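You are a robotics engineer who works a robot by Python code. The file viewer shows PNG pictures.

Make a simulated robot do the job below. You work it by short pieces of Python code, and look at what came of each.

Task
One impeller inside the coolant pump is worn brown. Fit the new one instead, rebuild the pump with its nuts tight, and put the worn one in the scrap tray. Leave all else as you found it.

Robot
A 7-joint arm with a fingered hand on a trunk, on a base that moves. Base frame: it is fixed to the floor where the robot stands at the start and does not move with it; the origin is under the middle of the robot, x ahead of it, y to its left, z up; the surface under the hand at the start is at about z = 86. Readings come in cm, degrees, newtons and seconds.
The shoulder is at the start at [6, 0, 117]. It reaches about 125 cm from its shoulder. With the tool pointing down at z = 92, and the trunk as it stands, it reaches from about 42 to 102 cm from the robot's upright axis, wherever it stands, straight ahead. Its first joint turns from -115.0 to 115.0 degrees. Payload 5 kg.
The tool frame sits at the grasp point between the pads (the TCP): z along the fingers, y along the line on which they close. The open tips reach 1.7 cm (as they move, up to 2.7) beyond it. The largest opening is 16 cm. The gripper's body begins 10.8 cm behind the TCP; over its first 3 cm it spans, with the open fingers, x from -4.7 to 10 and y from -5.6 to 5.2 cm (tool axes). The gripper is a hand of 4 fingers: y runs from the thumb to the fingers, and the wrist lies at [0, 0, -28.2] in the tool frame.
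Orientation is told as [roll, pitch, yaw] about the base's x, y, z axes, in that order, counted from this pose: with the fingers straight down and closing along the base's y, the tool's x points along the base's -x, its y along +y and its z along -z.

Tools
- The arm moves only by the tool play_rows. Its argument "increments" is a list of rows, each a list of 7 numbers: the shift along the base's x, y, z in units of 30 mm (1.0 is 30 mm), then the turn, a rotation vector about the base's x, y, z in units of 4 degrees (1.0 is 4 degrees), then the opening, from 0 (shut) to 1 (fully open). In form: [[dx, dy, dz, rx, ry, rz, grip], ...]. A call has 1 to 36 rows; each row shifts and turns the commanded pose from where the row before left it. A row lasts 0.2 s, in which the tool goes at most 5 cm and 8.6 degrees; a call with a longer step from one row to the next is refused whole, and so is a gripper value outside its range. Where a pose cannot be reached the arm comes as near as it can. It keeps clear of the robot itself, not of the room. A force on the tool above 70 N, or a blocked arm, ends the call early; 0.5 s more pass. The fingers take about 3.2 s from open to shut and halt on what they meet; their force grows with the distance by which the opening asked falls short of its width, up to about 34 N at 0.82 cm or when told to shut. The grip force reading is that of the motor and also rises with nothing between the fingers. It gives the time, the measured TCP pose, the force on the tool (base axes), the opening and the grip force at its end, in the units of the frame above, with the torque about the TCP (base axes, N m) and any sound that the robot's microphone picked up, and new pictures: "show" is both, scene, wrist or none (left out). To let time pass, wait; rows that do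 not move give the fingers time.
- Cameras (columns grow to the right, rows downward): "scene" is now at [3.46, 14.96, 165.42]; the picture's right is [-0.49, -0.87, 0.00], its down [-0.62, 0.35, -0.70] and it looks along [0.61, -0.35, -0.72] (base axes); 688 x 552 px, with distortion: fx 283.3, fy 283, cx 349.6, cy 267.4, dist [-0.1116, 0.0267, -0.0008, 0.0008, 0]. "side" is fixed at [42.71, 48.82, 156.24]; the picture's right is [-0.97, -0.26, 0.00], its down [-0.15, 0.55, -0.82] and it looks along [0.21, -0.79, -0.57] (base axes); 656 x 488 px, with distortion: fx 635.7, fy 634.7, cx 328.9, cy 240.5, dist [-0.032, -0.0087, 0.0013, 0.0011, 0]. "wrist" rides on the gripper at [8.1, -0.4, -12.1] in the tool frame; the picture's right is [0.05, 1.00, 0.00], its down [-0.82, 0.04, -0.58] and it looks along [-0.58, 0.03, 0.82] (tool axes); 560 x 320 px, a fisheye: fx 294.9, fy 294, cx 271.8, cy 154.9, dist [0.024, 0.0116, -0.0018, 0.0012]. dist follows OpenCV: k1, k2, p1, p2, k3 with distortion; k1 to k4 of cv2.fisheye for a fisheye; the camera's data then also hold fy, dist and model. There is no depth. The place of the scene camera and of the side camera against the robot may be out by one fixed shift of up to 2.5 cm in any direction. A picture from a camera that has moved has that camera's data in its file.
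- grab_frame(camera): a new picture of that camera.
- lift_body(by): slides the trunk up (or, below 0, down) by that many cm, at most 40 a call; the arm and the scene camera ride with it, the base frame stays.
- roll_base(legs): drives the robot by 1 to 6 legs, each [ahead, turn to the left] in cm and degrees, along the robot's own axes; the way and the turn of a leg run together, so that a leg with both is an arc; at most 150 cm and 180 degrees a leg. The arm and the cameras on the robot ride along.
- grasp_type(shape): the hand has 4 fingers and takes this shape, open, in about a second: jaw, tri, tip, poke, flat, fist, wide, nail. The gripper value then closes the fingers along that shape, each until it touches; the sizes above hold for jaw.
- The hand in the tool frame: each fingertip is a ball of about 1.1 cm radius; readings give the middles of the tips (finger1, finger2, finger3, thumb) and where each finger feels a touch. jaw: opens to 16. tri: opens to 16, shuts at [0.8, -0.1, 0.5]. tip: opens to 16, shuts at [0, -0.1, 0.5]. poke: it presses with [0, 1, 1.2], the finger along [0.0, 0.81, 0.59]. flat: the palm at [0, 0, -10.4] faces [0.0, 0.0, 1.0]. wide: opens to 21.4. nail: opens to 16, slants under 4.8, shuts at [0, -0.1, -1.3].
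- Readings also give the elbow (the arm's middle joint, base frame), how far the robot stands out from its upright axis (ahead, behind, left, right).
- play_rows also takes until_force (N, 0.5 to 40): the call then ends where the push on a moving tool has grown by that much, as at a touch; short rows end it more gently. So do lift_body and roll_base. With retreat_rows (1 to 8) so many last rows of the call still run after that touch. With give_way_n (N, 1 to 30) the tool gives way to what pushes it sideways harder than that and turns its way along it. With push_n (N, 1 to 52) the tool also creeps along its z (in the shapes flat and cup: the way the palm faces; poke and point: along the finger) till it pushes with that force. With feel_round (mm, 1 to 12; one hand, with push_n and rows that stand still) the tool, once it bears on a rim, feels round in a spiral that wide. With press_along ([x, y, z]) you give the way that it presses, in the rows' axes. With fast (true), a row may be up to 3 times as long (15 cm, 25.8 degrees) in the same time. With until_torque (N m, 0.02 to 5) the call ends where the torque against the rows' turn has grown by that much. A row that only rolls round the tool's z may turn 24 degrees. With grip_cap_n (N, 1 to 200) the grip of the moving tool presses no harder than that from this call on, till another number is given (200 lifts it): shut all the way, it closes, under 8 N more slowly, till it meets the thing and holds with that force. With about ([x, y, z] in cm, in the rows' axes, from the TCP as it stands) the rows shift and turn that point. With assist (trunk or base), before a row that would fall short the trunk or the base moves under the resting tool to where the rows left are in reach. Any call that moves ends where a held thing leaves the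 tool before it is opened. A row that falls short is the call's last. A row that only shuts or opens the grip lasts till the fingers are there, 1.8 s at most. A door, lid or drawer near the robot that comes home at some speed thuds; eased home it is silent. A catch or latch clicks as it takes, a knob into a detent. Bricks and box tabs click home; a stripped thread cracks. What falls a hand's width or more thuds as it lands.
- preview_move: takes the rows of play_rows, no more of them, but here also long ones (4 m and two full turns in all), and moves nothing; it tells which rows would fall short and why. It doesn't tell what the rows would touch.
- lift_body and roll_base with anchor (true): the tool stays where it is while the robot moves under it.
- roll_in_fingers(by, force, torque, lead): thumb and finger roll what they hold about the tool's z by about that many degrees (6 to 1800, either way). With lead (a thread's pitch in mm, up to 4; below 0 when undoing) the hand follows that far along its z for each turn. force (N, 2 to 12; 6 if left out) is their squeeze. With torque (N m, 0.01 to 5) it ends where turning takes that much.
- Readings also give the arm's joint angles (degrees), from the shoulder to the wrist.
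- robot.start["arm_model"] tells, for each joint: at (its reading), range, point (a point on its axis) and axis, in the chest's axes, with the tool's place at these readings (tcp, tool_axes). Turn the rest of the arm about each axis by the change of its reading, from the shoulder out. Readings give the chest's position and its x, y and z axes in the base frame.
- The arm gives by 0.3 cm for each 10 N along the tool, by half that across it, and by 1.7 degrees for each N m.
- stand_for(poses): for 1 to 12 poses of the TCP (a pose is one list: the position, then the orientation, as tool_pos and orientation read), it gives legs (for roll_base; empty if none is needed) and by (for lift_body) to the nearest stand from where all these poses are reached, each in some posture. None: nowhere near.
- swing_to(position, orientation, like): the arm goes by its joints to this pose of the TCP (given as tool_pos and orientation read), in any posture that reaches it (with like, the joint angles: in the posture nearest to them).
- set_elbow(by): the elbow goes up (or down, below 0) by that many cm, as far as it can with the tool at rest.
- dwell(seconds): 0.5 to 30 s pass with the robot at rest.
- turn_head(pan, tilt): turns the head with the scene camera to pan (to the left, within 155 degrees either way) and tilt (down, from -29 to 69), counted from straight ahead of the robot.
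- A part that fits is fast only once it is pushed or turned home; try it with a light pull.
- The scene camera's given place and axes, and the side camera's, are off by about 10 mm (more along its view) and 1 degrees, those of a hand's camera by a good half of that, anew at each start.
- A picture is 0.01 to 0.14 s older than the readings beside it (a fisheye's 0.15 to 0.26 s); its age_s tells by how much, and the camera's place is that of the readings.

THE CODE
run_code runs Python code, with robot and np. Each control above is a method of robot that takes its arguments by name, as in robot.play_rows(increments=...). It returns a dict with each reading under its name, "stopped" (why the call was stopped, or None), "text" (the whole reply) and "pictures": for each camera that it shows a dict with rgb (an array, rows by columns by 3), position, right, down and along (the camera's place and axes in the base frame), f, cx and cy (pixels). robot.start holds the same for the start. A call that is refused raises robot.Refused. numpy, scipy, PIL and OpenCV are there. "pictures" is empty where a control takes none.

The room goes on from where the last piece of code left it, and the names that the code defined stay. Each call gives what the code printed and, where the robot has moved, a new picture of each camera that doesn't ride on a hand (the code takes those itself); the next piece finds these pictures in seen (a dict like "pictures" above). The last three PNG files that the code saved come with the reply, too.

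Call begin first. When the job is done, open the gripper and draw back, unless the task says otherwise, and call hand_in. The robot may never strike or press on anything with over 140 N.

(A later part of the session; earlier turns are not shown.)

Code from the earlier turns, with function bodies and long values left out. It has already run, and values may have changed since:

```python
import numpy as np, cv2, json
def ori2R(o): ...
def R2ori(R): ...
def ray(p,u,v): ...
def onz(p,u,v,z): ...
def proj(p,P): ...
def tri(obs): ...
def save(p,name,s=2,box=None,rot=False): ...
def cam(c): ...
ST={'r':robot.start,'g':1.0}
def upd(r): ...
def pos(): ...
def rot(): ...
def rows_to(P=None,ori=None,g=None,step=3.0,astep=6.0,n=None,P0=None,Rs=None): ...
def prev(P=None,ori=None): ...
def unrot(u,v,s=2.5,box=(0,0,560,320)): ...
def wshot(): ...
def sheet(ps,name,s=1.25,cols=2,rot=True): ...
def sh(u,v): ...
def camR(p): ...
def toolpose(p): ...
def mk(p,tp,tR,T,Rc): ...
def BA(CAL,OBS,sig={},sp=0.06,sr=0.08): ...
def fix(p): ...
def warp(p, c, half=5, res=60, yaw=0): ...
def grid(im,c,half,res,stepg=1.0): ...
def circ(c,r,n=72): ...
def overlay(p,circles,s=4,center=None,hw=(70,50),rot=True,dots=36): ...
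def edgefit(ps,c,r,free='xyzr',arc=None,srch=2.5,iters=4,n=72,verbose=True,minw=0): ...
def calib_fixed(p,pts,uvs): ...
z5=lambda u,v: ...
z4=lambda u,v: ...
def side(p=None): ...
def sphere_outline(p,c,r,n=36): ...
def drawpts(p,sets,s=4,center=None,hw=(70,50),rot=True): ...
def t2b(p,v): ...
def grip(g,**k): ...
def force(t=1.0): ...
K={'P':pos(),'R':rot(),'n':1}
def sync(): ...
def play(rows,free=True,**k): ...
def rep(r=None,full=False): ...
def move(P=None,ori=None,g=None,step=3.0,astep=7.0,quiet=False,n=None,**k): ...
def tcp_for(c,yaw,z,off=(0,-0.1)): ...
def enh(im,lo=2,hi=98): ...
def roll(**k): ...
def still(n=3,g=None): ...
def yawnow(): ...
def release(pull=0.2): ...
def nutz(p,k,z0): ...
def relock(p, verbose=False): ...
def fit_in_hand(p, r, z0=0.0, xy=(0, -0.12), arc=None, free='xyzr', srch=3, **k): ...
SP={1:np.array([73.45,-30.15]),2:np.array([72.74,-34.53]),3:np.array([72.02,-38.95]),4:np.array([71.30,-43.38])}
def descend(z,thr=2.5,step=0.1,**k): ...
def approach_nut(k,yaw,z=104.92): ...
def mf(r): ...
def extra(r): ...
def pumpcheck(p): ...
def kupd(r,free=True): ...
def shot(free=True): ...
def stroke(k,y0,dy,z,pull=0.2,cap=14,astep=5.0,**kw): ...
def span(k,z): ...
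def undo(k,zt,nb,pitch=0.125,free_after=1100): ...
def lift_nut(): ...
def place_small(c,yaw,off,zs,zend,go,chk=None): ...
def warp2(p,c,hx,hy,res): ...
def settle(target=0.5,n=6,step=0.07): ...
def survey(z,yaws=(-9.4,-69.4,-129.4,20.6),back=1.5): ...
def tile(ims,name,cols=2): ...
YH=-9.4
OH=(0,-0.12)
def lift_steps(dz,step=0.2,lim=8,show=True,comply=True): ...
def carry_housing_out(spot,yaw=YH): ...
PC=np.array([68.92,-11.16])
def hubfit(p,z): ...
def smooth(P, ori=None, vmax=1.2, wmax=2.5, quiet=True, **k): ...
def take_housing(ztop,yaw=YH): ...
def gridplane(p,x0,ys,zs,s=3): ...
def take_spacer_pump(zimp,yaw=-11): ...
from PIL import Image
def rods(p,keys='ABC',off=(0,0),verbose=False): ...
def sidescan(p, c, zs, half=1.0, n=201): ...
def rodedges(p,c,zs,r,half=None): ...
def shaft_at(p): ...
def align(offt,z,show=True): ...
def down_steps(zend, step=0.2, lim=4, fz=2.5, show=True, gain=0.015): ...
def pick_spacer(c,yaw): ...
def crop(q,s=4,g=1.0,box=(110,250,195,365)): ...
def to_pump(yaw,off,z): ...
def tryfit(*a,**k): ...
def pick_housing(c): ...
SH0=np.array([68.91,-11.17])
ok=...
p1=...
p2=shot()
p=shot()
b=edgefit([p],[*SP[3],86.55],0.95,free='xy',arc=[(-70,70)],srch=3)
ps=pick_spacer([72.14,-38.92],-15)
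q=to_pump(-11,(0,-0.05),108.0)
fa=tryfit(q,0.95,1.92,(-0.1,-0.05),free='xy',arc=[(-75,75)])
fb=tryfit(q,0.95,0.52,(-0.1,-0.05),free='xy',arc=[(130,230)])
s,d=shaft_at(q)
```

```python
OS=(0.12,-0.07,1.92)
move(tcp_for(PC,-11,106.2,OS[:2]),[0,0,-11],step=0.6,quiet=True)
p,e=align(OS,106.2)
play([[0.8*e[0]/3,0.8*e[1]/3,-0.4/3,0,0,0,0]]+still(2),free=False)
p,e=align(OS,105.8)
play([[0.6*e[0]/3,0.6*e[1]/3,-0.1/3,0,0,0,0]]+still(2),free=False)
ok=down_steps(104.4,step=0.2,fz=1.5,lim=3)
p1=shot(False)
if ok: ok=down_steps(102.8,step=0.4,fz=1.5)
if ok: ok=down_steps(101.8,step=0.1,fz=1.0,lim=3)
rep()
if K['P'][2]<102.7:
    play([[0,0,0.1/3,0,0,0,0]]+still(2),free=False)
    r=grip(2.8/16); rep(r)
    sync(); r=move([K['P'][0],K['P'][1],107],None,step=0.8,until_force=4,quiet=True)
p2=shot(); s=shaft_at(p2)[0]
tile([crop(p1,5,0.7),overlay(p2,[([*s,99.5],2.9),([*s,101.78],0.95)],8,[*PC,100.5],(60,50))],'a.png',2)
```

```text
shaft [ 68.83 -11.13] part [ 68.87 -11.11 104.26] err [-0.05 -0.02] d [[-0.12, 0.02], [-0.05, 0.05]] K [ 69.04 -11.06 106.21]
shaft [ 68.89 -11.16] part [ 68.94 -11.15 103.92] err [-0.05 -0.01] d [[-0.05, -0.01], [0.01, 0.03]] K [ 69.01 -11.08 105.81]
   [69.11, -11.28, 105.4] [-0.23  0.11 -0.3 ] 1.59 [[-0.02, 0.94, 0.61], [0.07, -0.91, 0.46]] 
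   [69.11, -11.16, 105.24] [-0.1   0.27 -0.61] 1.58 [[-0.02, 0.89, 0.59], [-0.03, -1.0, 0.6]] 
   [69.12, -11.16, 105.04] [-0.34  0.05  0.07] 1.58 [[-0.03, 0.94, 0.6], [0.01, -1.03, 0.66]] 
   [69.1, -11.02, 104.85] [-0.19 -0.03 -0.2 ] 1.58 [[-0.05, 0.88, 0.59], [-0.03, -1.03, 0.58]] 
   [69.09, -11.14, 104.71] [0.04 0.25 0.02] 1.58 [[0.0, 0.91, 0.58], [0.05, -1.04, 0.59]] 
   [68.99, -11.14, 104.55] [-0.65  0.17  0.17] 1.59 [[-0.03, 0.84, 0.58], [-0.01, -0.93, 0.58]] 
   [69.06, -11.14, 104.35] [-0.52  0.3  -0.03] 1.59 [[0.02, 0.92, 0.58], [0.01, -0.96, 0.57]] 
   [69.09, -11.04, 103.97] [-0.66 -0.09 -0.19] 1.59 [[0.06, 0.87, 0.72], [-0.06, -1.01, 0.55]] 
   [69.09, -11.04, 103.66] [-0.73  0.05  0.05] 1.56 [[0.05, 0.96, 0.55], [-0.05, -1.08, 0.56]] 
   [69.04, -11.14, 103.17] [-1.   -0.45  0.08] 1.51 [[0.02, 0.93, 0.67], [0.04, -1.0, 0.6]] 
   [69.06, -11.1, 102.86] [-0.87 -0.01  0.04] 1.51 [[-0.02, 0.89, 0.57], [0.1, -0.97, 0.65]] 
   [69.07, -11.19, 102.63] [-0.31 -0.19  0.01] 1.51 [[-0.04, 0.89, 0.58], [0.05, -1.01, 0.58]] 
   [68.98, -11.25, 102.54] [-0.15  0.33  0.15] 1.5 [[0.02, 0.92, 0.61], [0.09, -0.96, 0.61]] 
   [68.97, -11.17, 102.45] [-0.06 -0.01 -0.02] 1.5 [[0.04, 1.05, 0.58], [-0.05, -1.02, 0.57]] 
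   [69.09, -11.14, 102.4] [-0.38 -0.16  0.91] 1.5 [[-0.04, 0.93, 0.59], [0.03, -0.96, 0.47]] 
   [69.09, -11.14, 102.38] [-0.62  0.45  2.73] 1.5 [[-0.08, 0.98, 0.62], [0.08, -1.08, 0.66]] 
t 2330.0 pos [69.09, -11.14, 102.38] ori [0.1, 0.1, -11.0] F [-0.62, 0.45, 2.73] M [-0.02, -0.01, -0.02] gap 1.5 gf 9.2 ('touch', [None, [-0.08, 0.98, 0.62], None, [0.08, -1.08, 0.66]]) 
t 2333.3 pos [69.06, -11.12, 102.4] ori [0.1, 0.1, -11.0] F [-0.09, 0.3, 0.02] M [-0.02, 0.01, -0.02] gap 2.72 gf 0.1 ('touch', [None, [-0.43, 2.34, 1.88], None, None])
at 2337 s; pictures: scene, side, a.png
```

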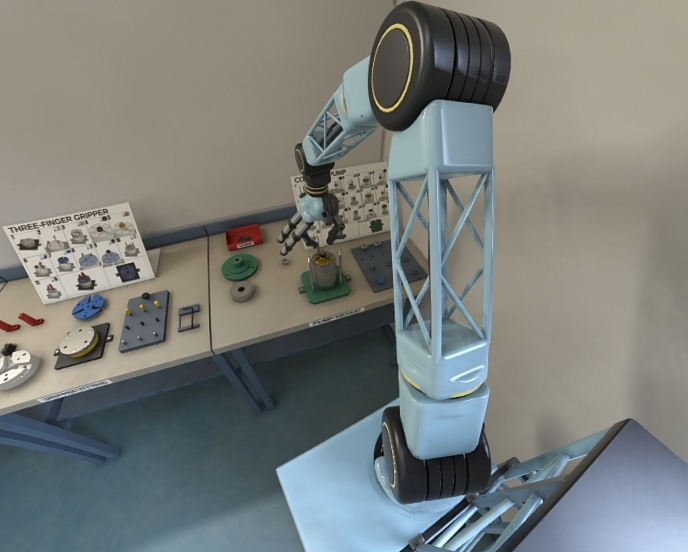

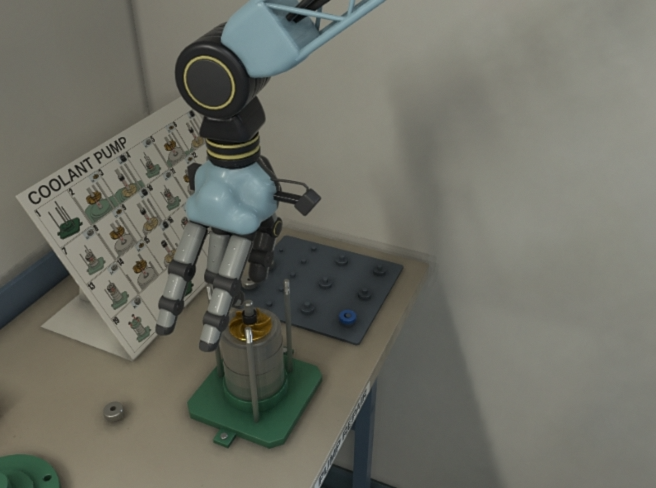

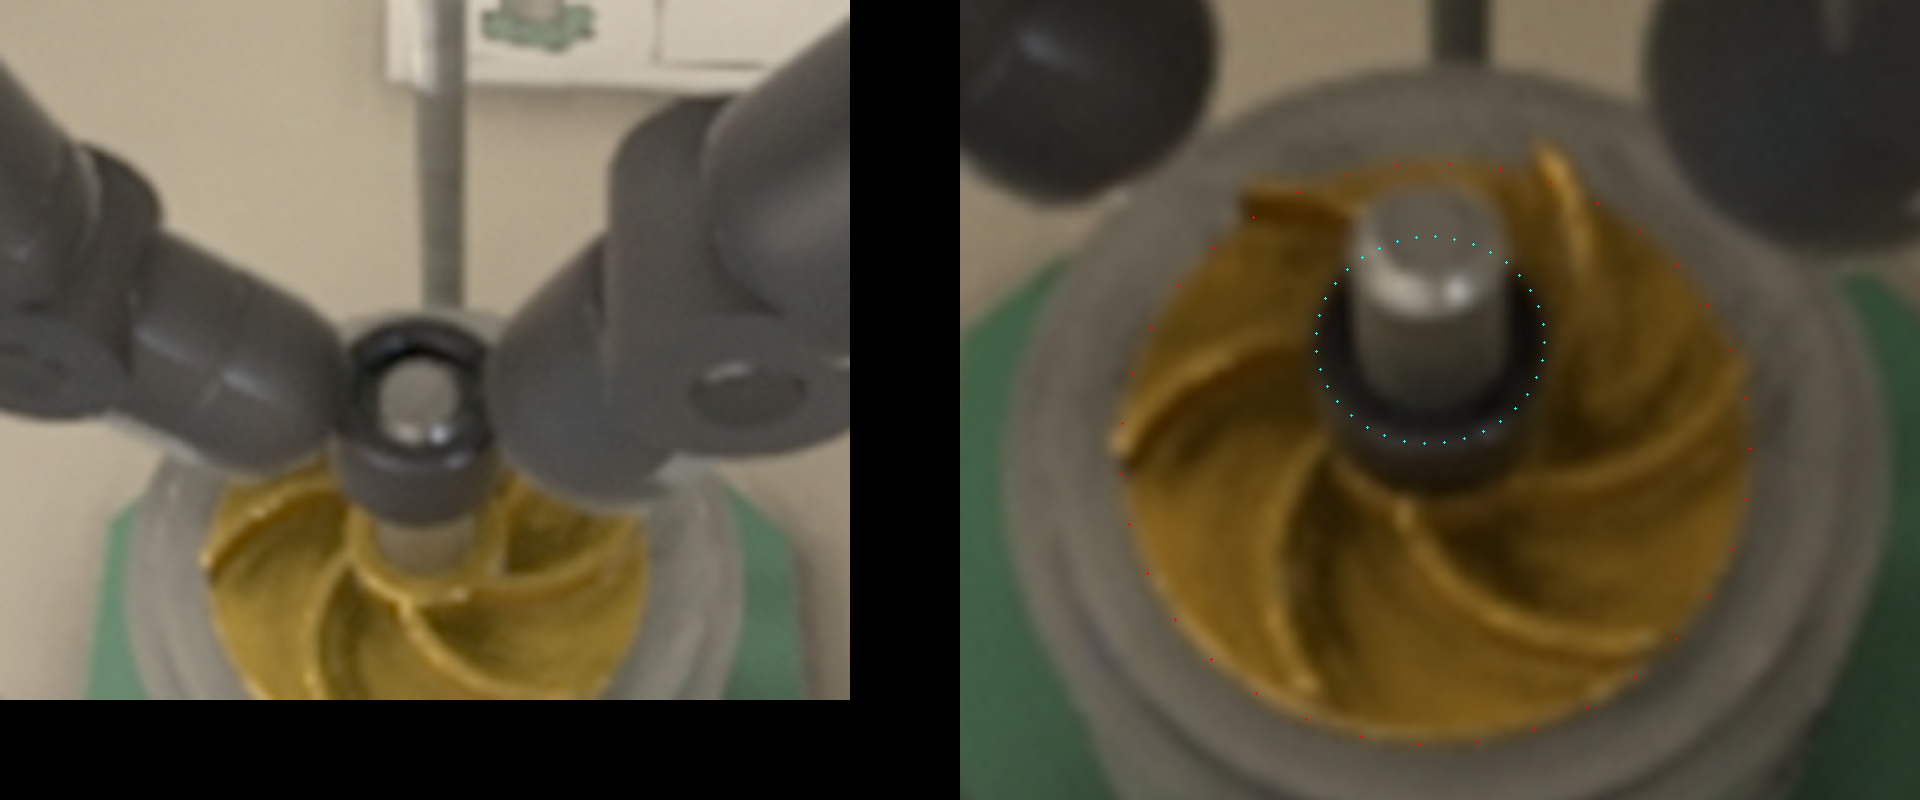

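```python
H4off=edgefit([p2],[*s,99.35],3.69,free='xy',arc=[(-110,110)],srch=3.5)[:2]-s; print('housing 4 off',H4off.round(2))
move([K['P'][0],K['P'][1],110],None,quiet=True); grip(9.9/16)
c=np.array([79.6,17.25])
smooth(tcp_for(c,YH,110,OH),[0,0,YH],vmax=2.0)
smooth(tcp_for(c,YH,92.5,OH),[0,0,YH],vmax=1.5)
p=shot(); x2=edgefit([p],[*c,88.7],1.23,free='xy',srch=4); x=edgefit([p],[*x2[:2],88.7],3.684,free='xy',arc=[(-110,110)],srch=2.5)
tile([overlay(p,[([*x[:2],88.7],3.684),([*x2[:2],88.7],1.23),([*x[:2],86.0],4.2)],3,[*c,88],(220,120))],'a.png',2)
```

```text
circle [ 69.045 -11.242  99.35    3.69 ] med 0.16 n 58
housing 4 off [ 0.14 -0.11]
circle [79.42  17.258 88.7    1.23 ] med 0.2 n 72
circle [79.494 17.275 88.7    3.684] med 0.14 n 66
at 2349 s; pictures: scene, side, a.png
```

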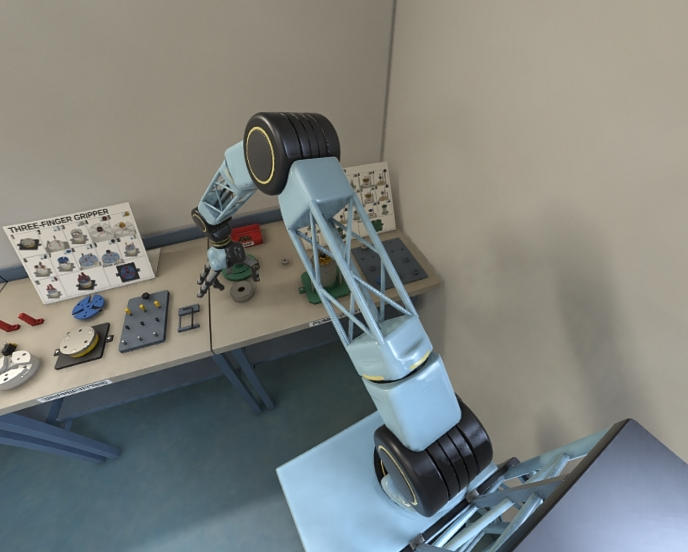

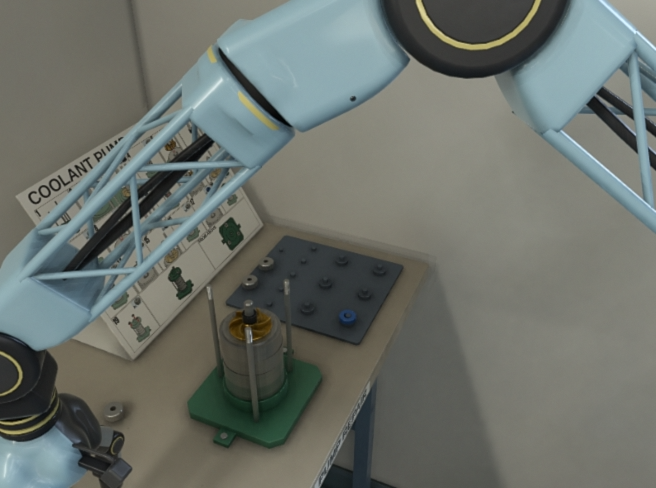

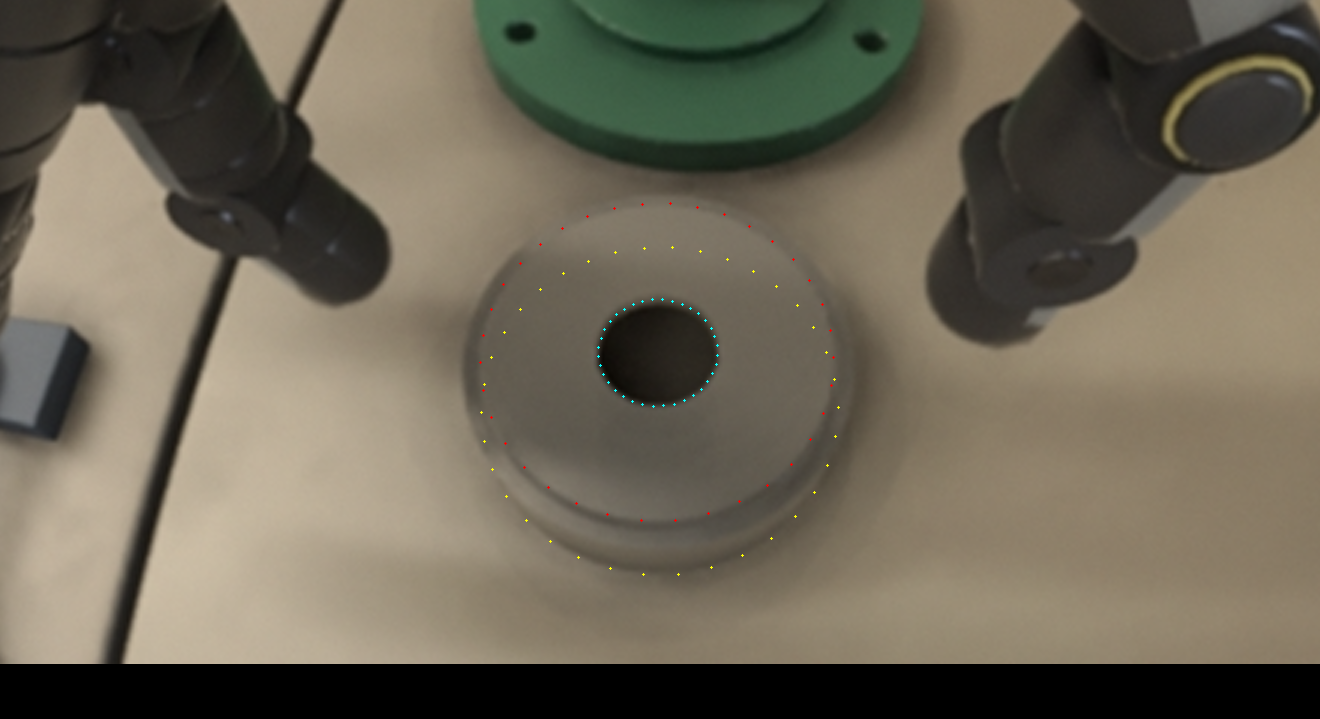

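```python
ph=pick_housing([79.47,17.27])
f=tryfit(ph[1],3.684,-0.6,(0,-0.15),free='xy',arc=[(-70,70)],srch=2.5)
assert ST['r']['finger_gap']>7.4 and mf(ST['r'])[2]<-2
OHH=(f[0],f[1],2.1)
move([K['P'][0],K['P'][1],110.5],None,step=1.5,quiet=True)
smooth(tcp_for(PC,YH,110.5,OHH[:2]),[0,0,YH],vmax=1.5)
move(tcp_for(PC,YH,107.2,OHH[:2]),[0,0,YH],step=0.8,quiet=True)
f=tryfit(shot(),3.684,-0.6,(0,-0.15),free='xy',arc=[(-70,70)],srch=2.5); OHH=(f[0],f[1],2.1); print(f)
p,e=align(OHH,107); e=e+[0.07,-0.08]
r=move(K['P']+[0.7*e[0],0.7*e[1],0],None,quiet=True)
r=move([K['P'][0],K['P'][1],103.0],None,step=0.5,until_force=4,free=False)
p2,e=align(OHH,104)
tile([crop(q,3,1,(40,300,120,440)) for q in (p,p2)],'a.png',2)
```

```text
t 2352.2 pos [79.63, 17.34, 88.04] ori [0.0, 0.0, -9.6] F [1.0, 1.1, 0.3] M [0.02, 0.0, 0.02] gap 9.83 gf 0.1  
t 2354.9 pos [79.63, 17.32, 88.0] ori [0.1, 0.0, -9.6] F [-0.21, -0.16, 0.13] M [0.02, -0.02, -0.01] gap 7.69 gf 15.8 ('touch', [None, [0.1, 4.07, 0.55], None, [-0.24, -4.28, 0.37]]) 
[[2.93, 9.82, 0.33], [0.1, 4.74, 0.55], [-3.01, 9.65, 0.41], [0.02, -5.23, 0.39]]
[-0.29  0.01 -2.98]
t 2361.0 pos [79.62, 17.4, 94.07] ori [0.0, 0.0, -9.6] F [-0.26, 0.19, -2.93] M [0.02, 0.01, -0.01] gap 9.24 gf 15.4 ('touch', [None, [0.08, 4.09, 0.61], None, [-0.07, -4.32, 0.43]]) 
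[ 0.08 -0.16 -0.6   1.23] [ 0.02 -0.14 -0.6   3.68]
[ 0.09 -0.15 -0.6   1.23] [-0.01 -0.14 -0.6   3.68]
[-0.   -0.13 -0.6   3.68]
shaft [ 68.84 -11.08] part [ 68.8  -11.02 105.1 ] err [ 0.03 -0.05] d [[-0.08, 0.08], [-0.06, 0.11]] K [ 68.87 -10.94 107.19]
t 2375.5 pos [68.9, -11.13, 102.98] ori [-0.1, 0.0, -9.1] F [0.9, 0.1, -2.7] M [0.05, 0.01, 0.01] gap 9.25 gf 15.7 ('touch', [None, [0.12, 4.14, 0.65], None, [-0.09, -4.34, 0.42]]) 
shaft [ 68.84 -11.17] part [ 68.87 -11.24 101.01] err [-0.03  0.07] d [[-0.11, -0.03], [-0.02, 0.03]] K [ 68.89 -10.98 103.  ]
at 2376 s; pictures: scene, side, a.png
```

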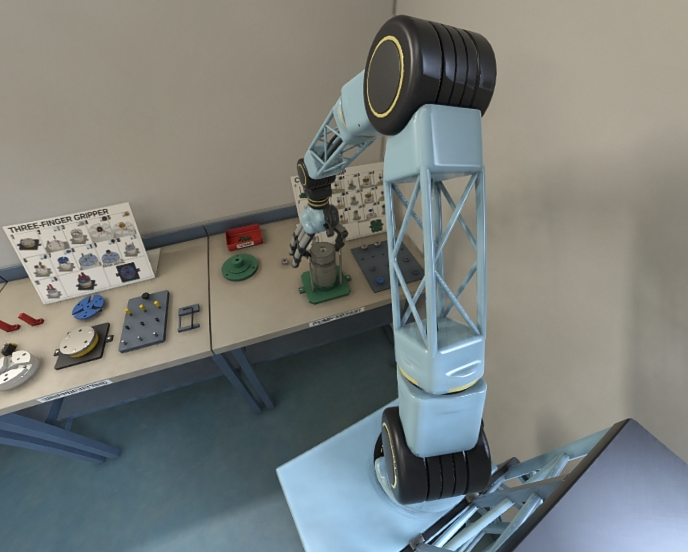

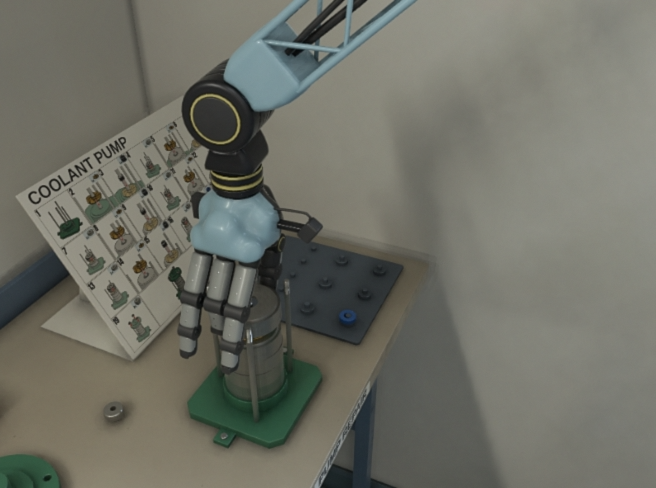

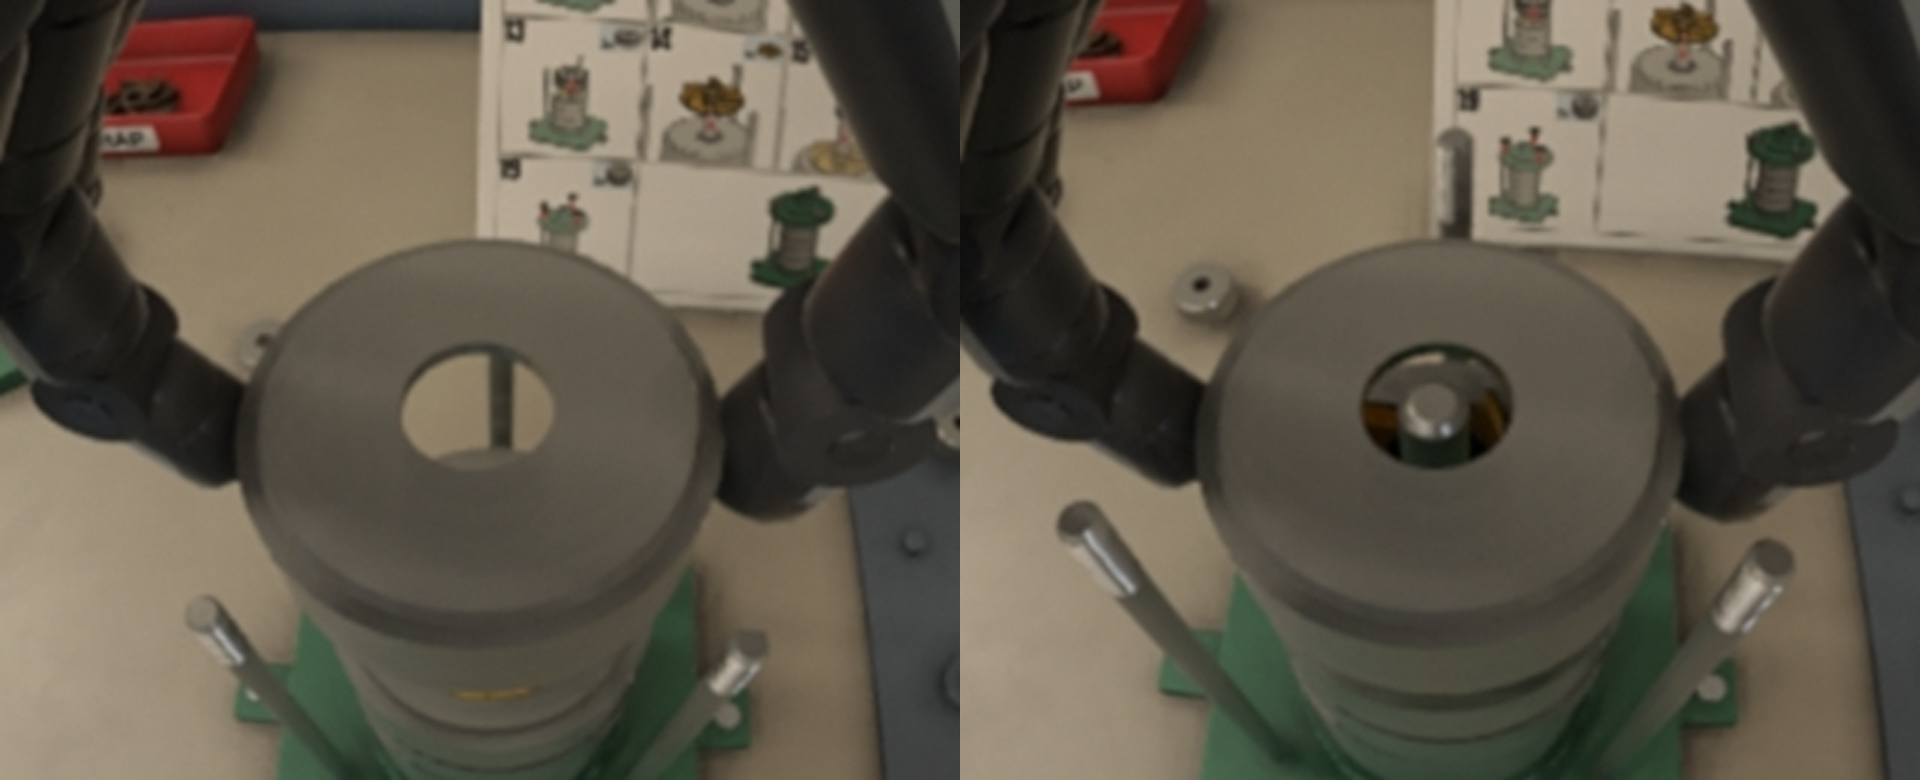

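```python
r=move([K['P'][0]+0.03,K['P'][1],102.0],None,step=0.4,until_force=3,free=False)
ok=down_steps(100.7,step=0.12,fz=1.5,lim=6)
rep(); p2=shot(False); print(ST['r']['fingertips'])
f=tryfit(p2,3.684,-0.6,(0,-0.2),free='xy',arc=[(-70,70)],srch=2.5)
print(f, edgefit([p2],[*SH0,103.44],0.578,free='xy',srch=4,verbose=False).round(2),shaft_at(p2)[0].round(2),np.ravel(t2b(p2,f[:3])).round(2))
tile([crop(q,3.5,1,(40,320,60,500)) for q in (p2,)],'a.png',2)
```

```text
t 2377.6 pos [68.91, -11.0, 102.16] ori [-0.1, 0.0, -9.1] F [-0.7, 0.2, -3.4] M [0.03, -0.03, -0.02] gap 9.25 gf 15.8 ('touch', [None, [0.14, 4.1, 0.62], None, [-0.12, -4.35, 0.44]]) 
   [68.98, -11.12, 101.91] [-0.31 -0.27 -3.03] 9.25 [[0.08, 4.14, 0.53], [-0.06, -4.28, 0.5]] 
   [69.07, -11.24, 101.96] [ 0.05 -0.04 -2.91] 9.25 [[0.09, 4.11, 0.52], [-0.19, -4.29, 0.39]] 
   [69.05, -11.14, 101.7] [-0.11 -0.22 -2.64] 9.25 [[0.11, 4.14, 0.6], [-0.11, -4.28, 0.33]] 
   [69.0, -10.99, 101.55] [ 0.29 -0.07 -2.85] 9.25 [[0.11, 4.09, 0.55], [-0.12, -4.33, 0.37]] 
   [68.92, -11.0, 101.5] [ 0.09  0.33 -2.78] 9.25 [[0.1, 4.13, 0.54], [-0.07, -4.28, 0.34]] 
   [69.11, -11.16, 101.38] [-0.19  0.09 -2.93] 9.25 [[0.14, 4.08, 0.55], [-0.09, -4.28, 0.38]] 
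   [68.93, -11.01, 101.17] [-0.25 -0.07 -2.81] 9.25 [[0.12, 4.14, 0.57], [-0.05, -4.29, 0.35]] 
   [68.98, -10.94, 101.18] [-0.62  0.05 -1.72] 9.23 [[0.16, 4.09, 0.56], [-0.13, -4.35, 0.41]] 
   [68.98, -10.94, 101.16] [-0.35  0.03  0.1 ] 9.23 [[0.08, 4.05, 0.57], [-0.11, -4.22, 0.42]] 
   [69.11, -11.04, 101.09] [-0.16 -0.35  2.11] 9.23 [[0.12, 4.07, 0.65], [-0.14, -4.29, 0.36]] 
t 2389.5 pos [69.11, -11.04, 101.09] ori [0.3, -0.1, -9.0] F [-0.16, -0.35, 2.11] M [0.22, -0.06, -0.02] gap 9.23 gf 15.6 ('touch', [None, [0.12, 4.07, 0.65], None, [-0.14, -4.29, 0.36]]) 
[[2.97, 9.64, 0.34], [0.1, 4.74, 0.55], [-3.0, 9.51, 0.52], [0.02, -5.23, 0.39]]
[ 0.01 -0.15 -0.6   3.68] [ 68.9  -11.17 103.44   0.58] [ 68.85 -11.13] [ 68.96 -11.22 101.63]
at 2391 s; pictures: scene, side, a.png
```

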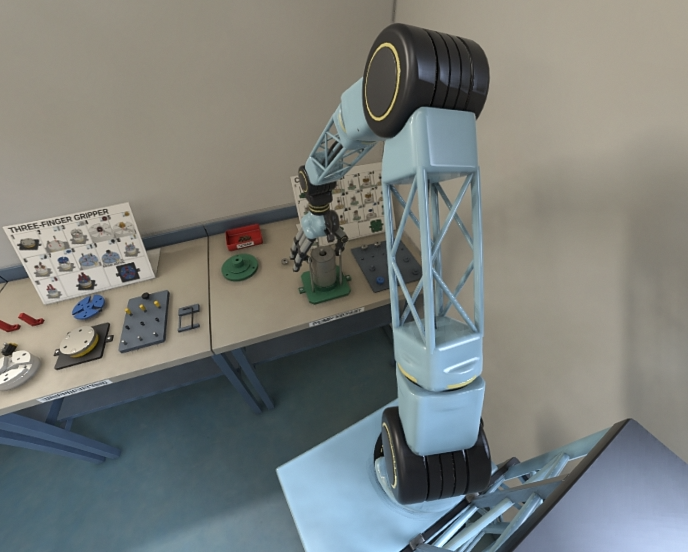

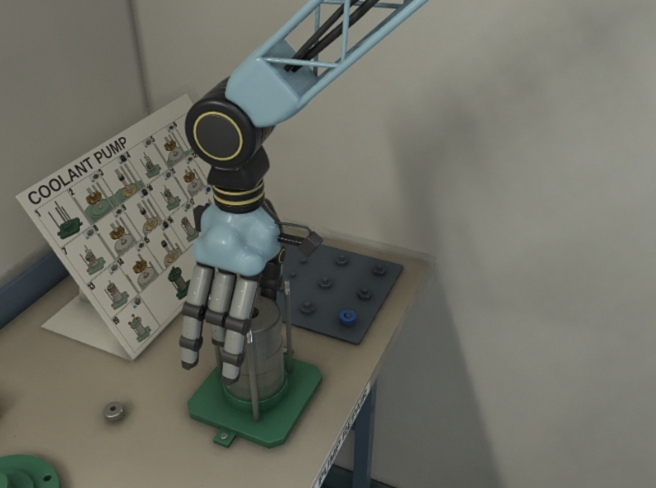

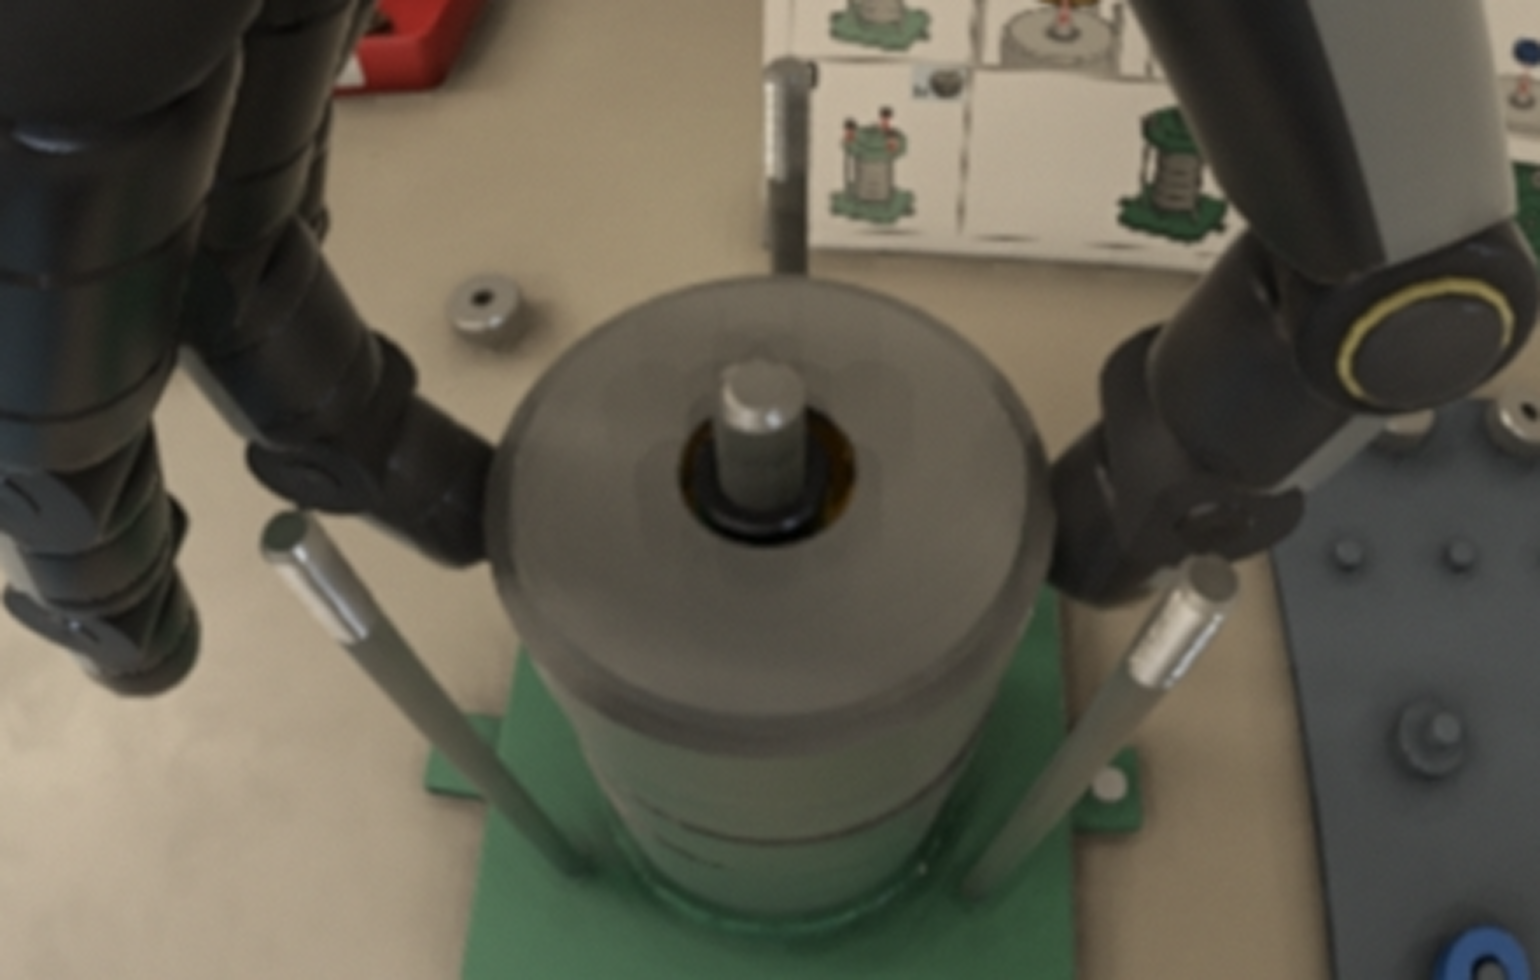

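```python
for i in range(2):
    r=play([[0,0,-0.1/3,0,0,0,0]]+still(4),free=False); print(r['tool_pos'],r['orientation'],mf(r),r['moment'])
r=play([[0,0,0.3/3,0,0,0,0]]+still(4),free=False); print(r['tool_pos'],mf(r),r['moment'])
r=play([[-0.06/3,0.07/3,0,0,0,0,0]]+still(4),free=False); print(r['tool_pos'],mf(r),r['moment'])
pA=shot(False)
r=grip(9.9/16); rep(r); sync()
pB=shot(False)
r=move([K['P'][0],K['P'][1],107],None,step=0.8,until_force=4,quiet=True)
p2=shot(); s=shaft_at(p2)[0]; print(s)
x=edgefit([p2],[*s,101.75],3.69,free='xy',arc=[(-110,110)],srch=2.5); x2=edgefit([p2],[*s,101.75],1.23,free='xy',srch=2.5)
x3=edgefit([p2],[*s,101.75],3.69,free='xyz',srch=2.5)
sd=side()
tile([crop(pA,3,1,(40,320,120,440)),crop(pB,3,1,(40,320,120,440)),overlay(p2,[([*s,101.75],3.69),([*s,101.78],0.95)],4,[*PC,100.5],(120,105)),np.array(Image.fromarray(sd['rgb'][280:430,180:330]).resize((840,840),Image.BICUBIC))],'a.png',2)
```

```text
[69.11, -11.04, 101.07] [0.5, 0.0, -9.1] [-0.68, -0.46, 4.88] [0.24, -0.06, -0.03]
[69.11, -11.05, 101.06] [0.5, 0.0, -9.1] [-0.66, 0.27, 4.98] [0.24, -0.06, 0.02]
[69.12, -11.04, 101.11] [-0.26, 0.36, 1.41] [0.18, -0.01, 0.02]
[68.91, -10.96, 101.24] [-0.15, -0.87, 0.77] [0.13, -0.05, -0.06]
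t 2399.7 pos [69.02, -10.97, 101.08] ori [0.0, -0.1, -9.1] F [-0.24, 0.07, -0.16] M [-0.02, 0.0, -0.01] gap 9.87 gf 0.1  
[ 68.85532165 -11.10360423]
circle [ 68.908 -11.126 101.75    3.69 ] med 0.16 n 69
circle [ 68.849 -11.125 101.75    1.23 ] med 0.2 n 67
circle [ 68.926 -11.131 101.665   3.69 ] med 0.13 n 49
at 2404 s; pictures: scene, side, a.png
```

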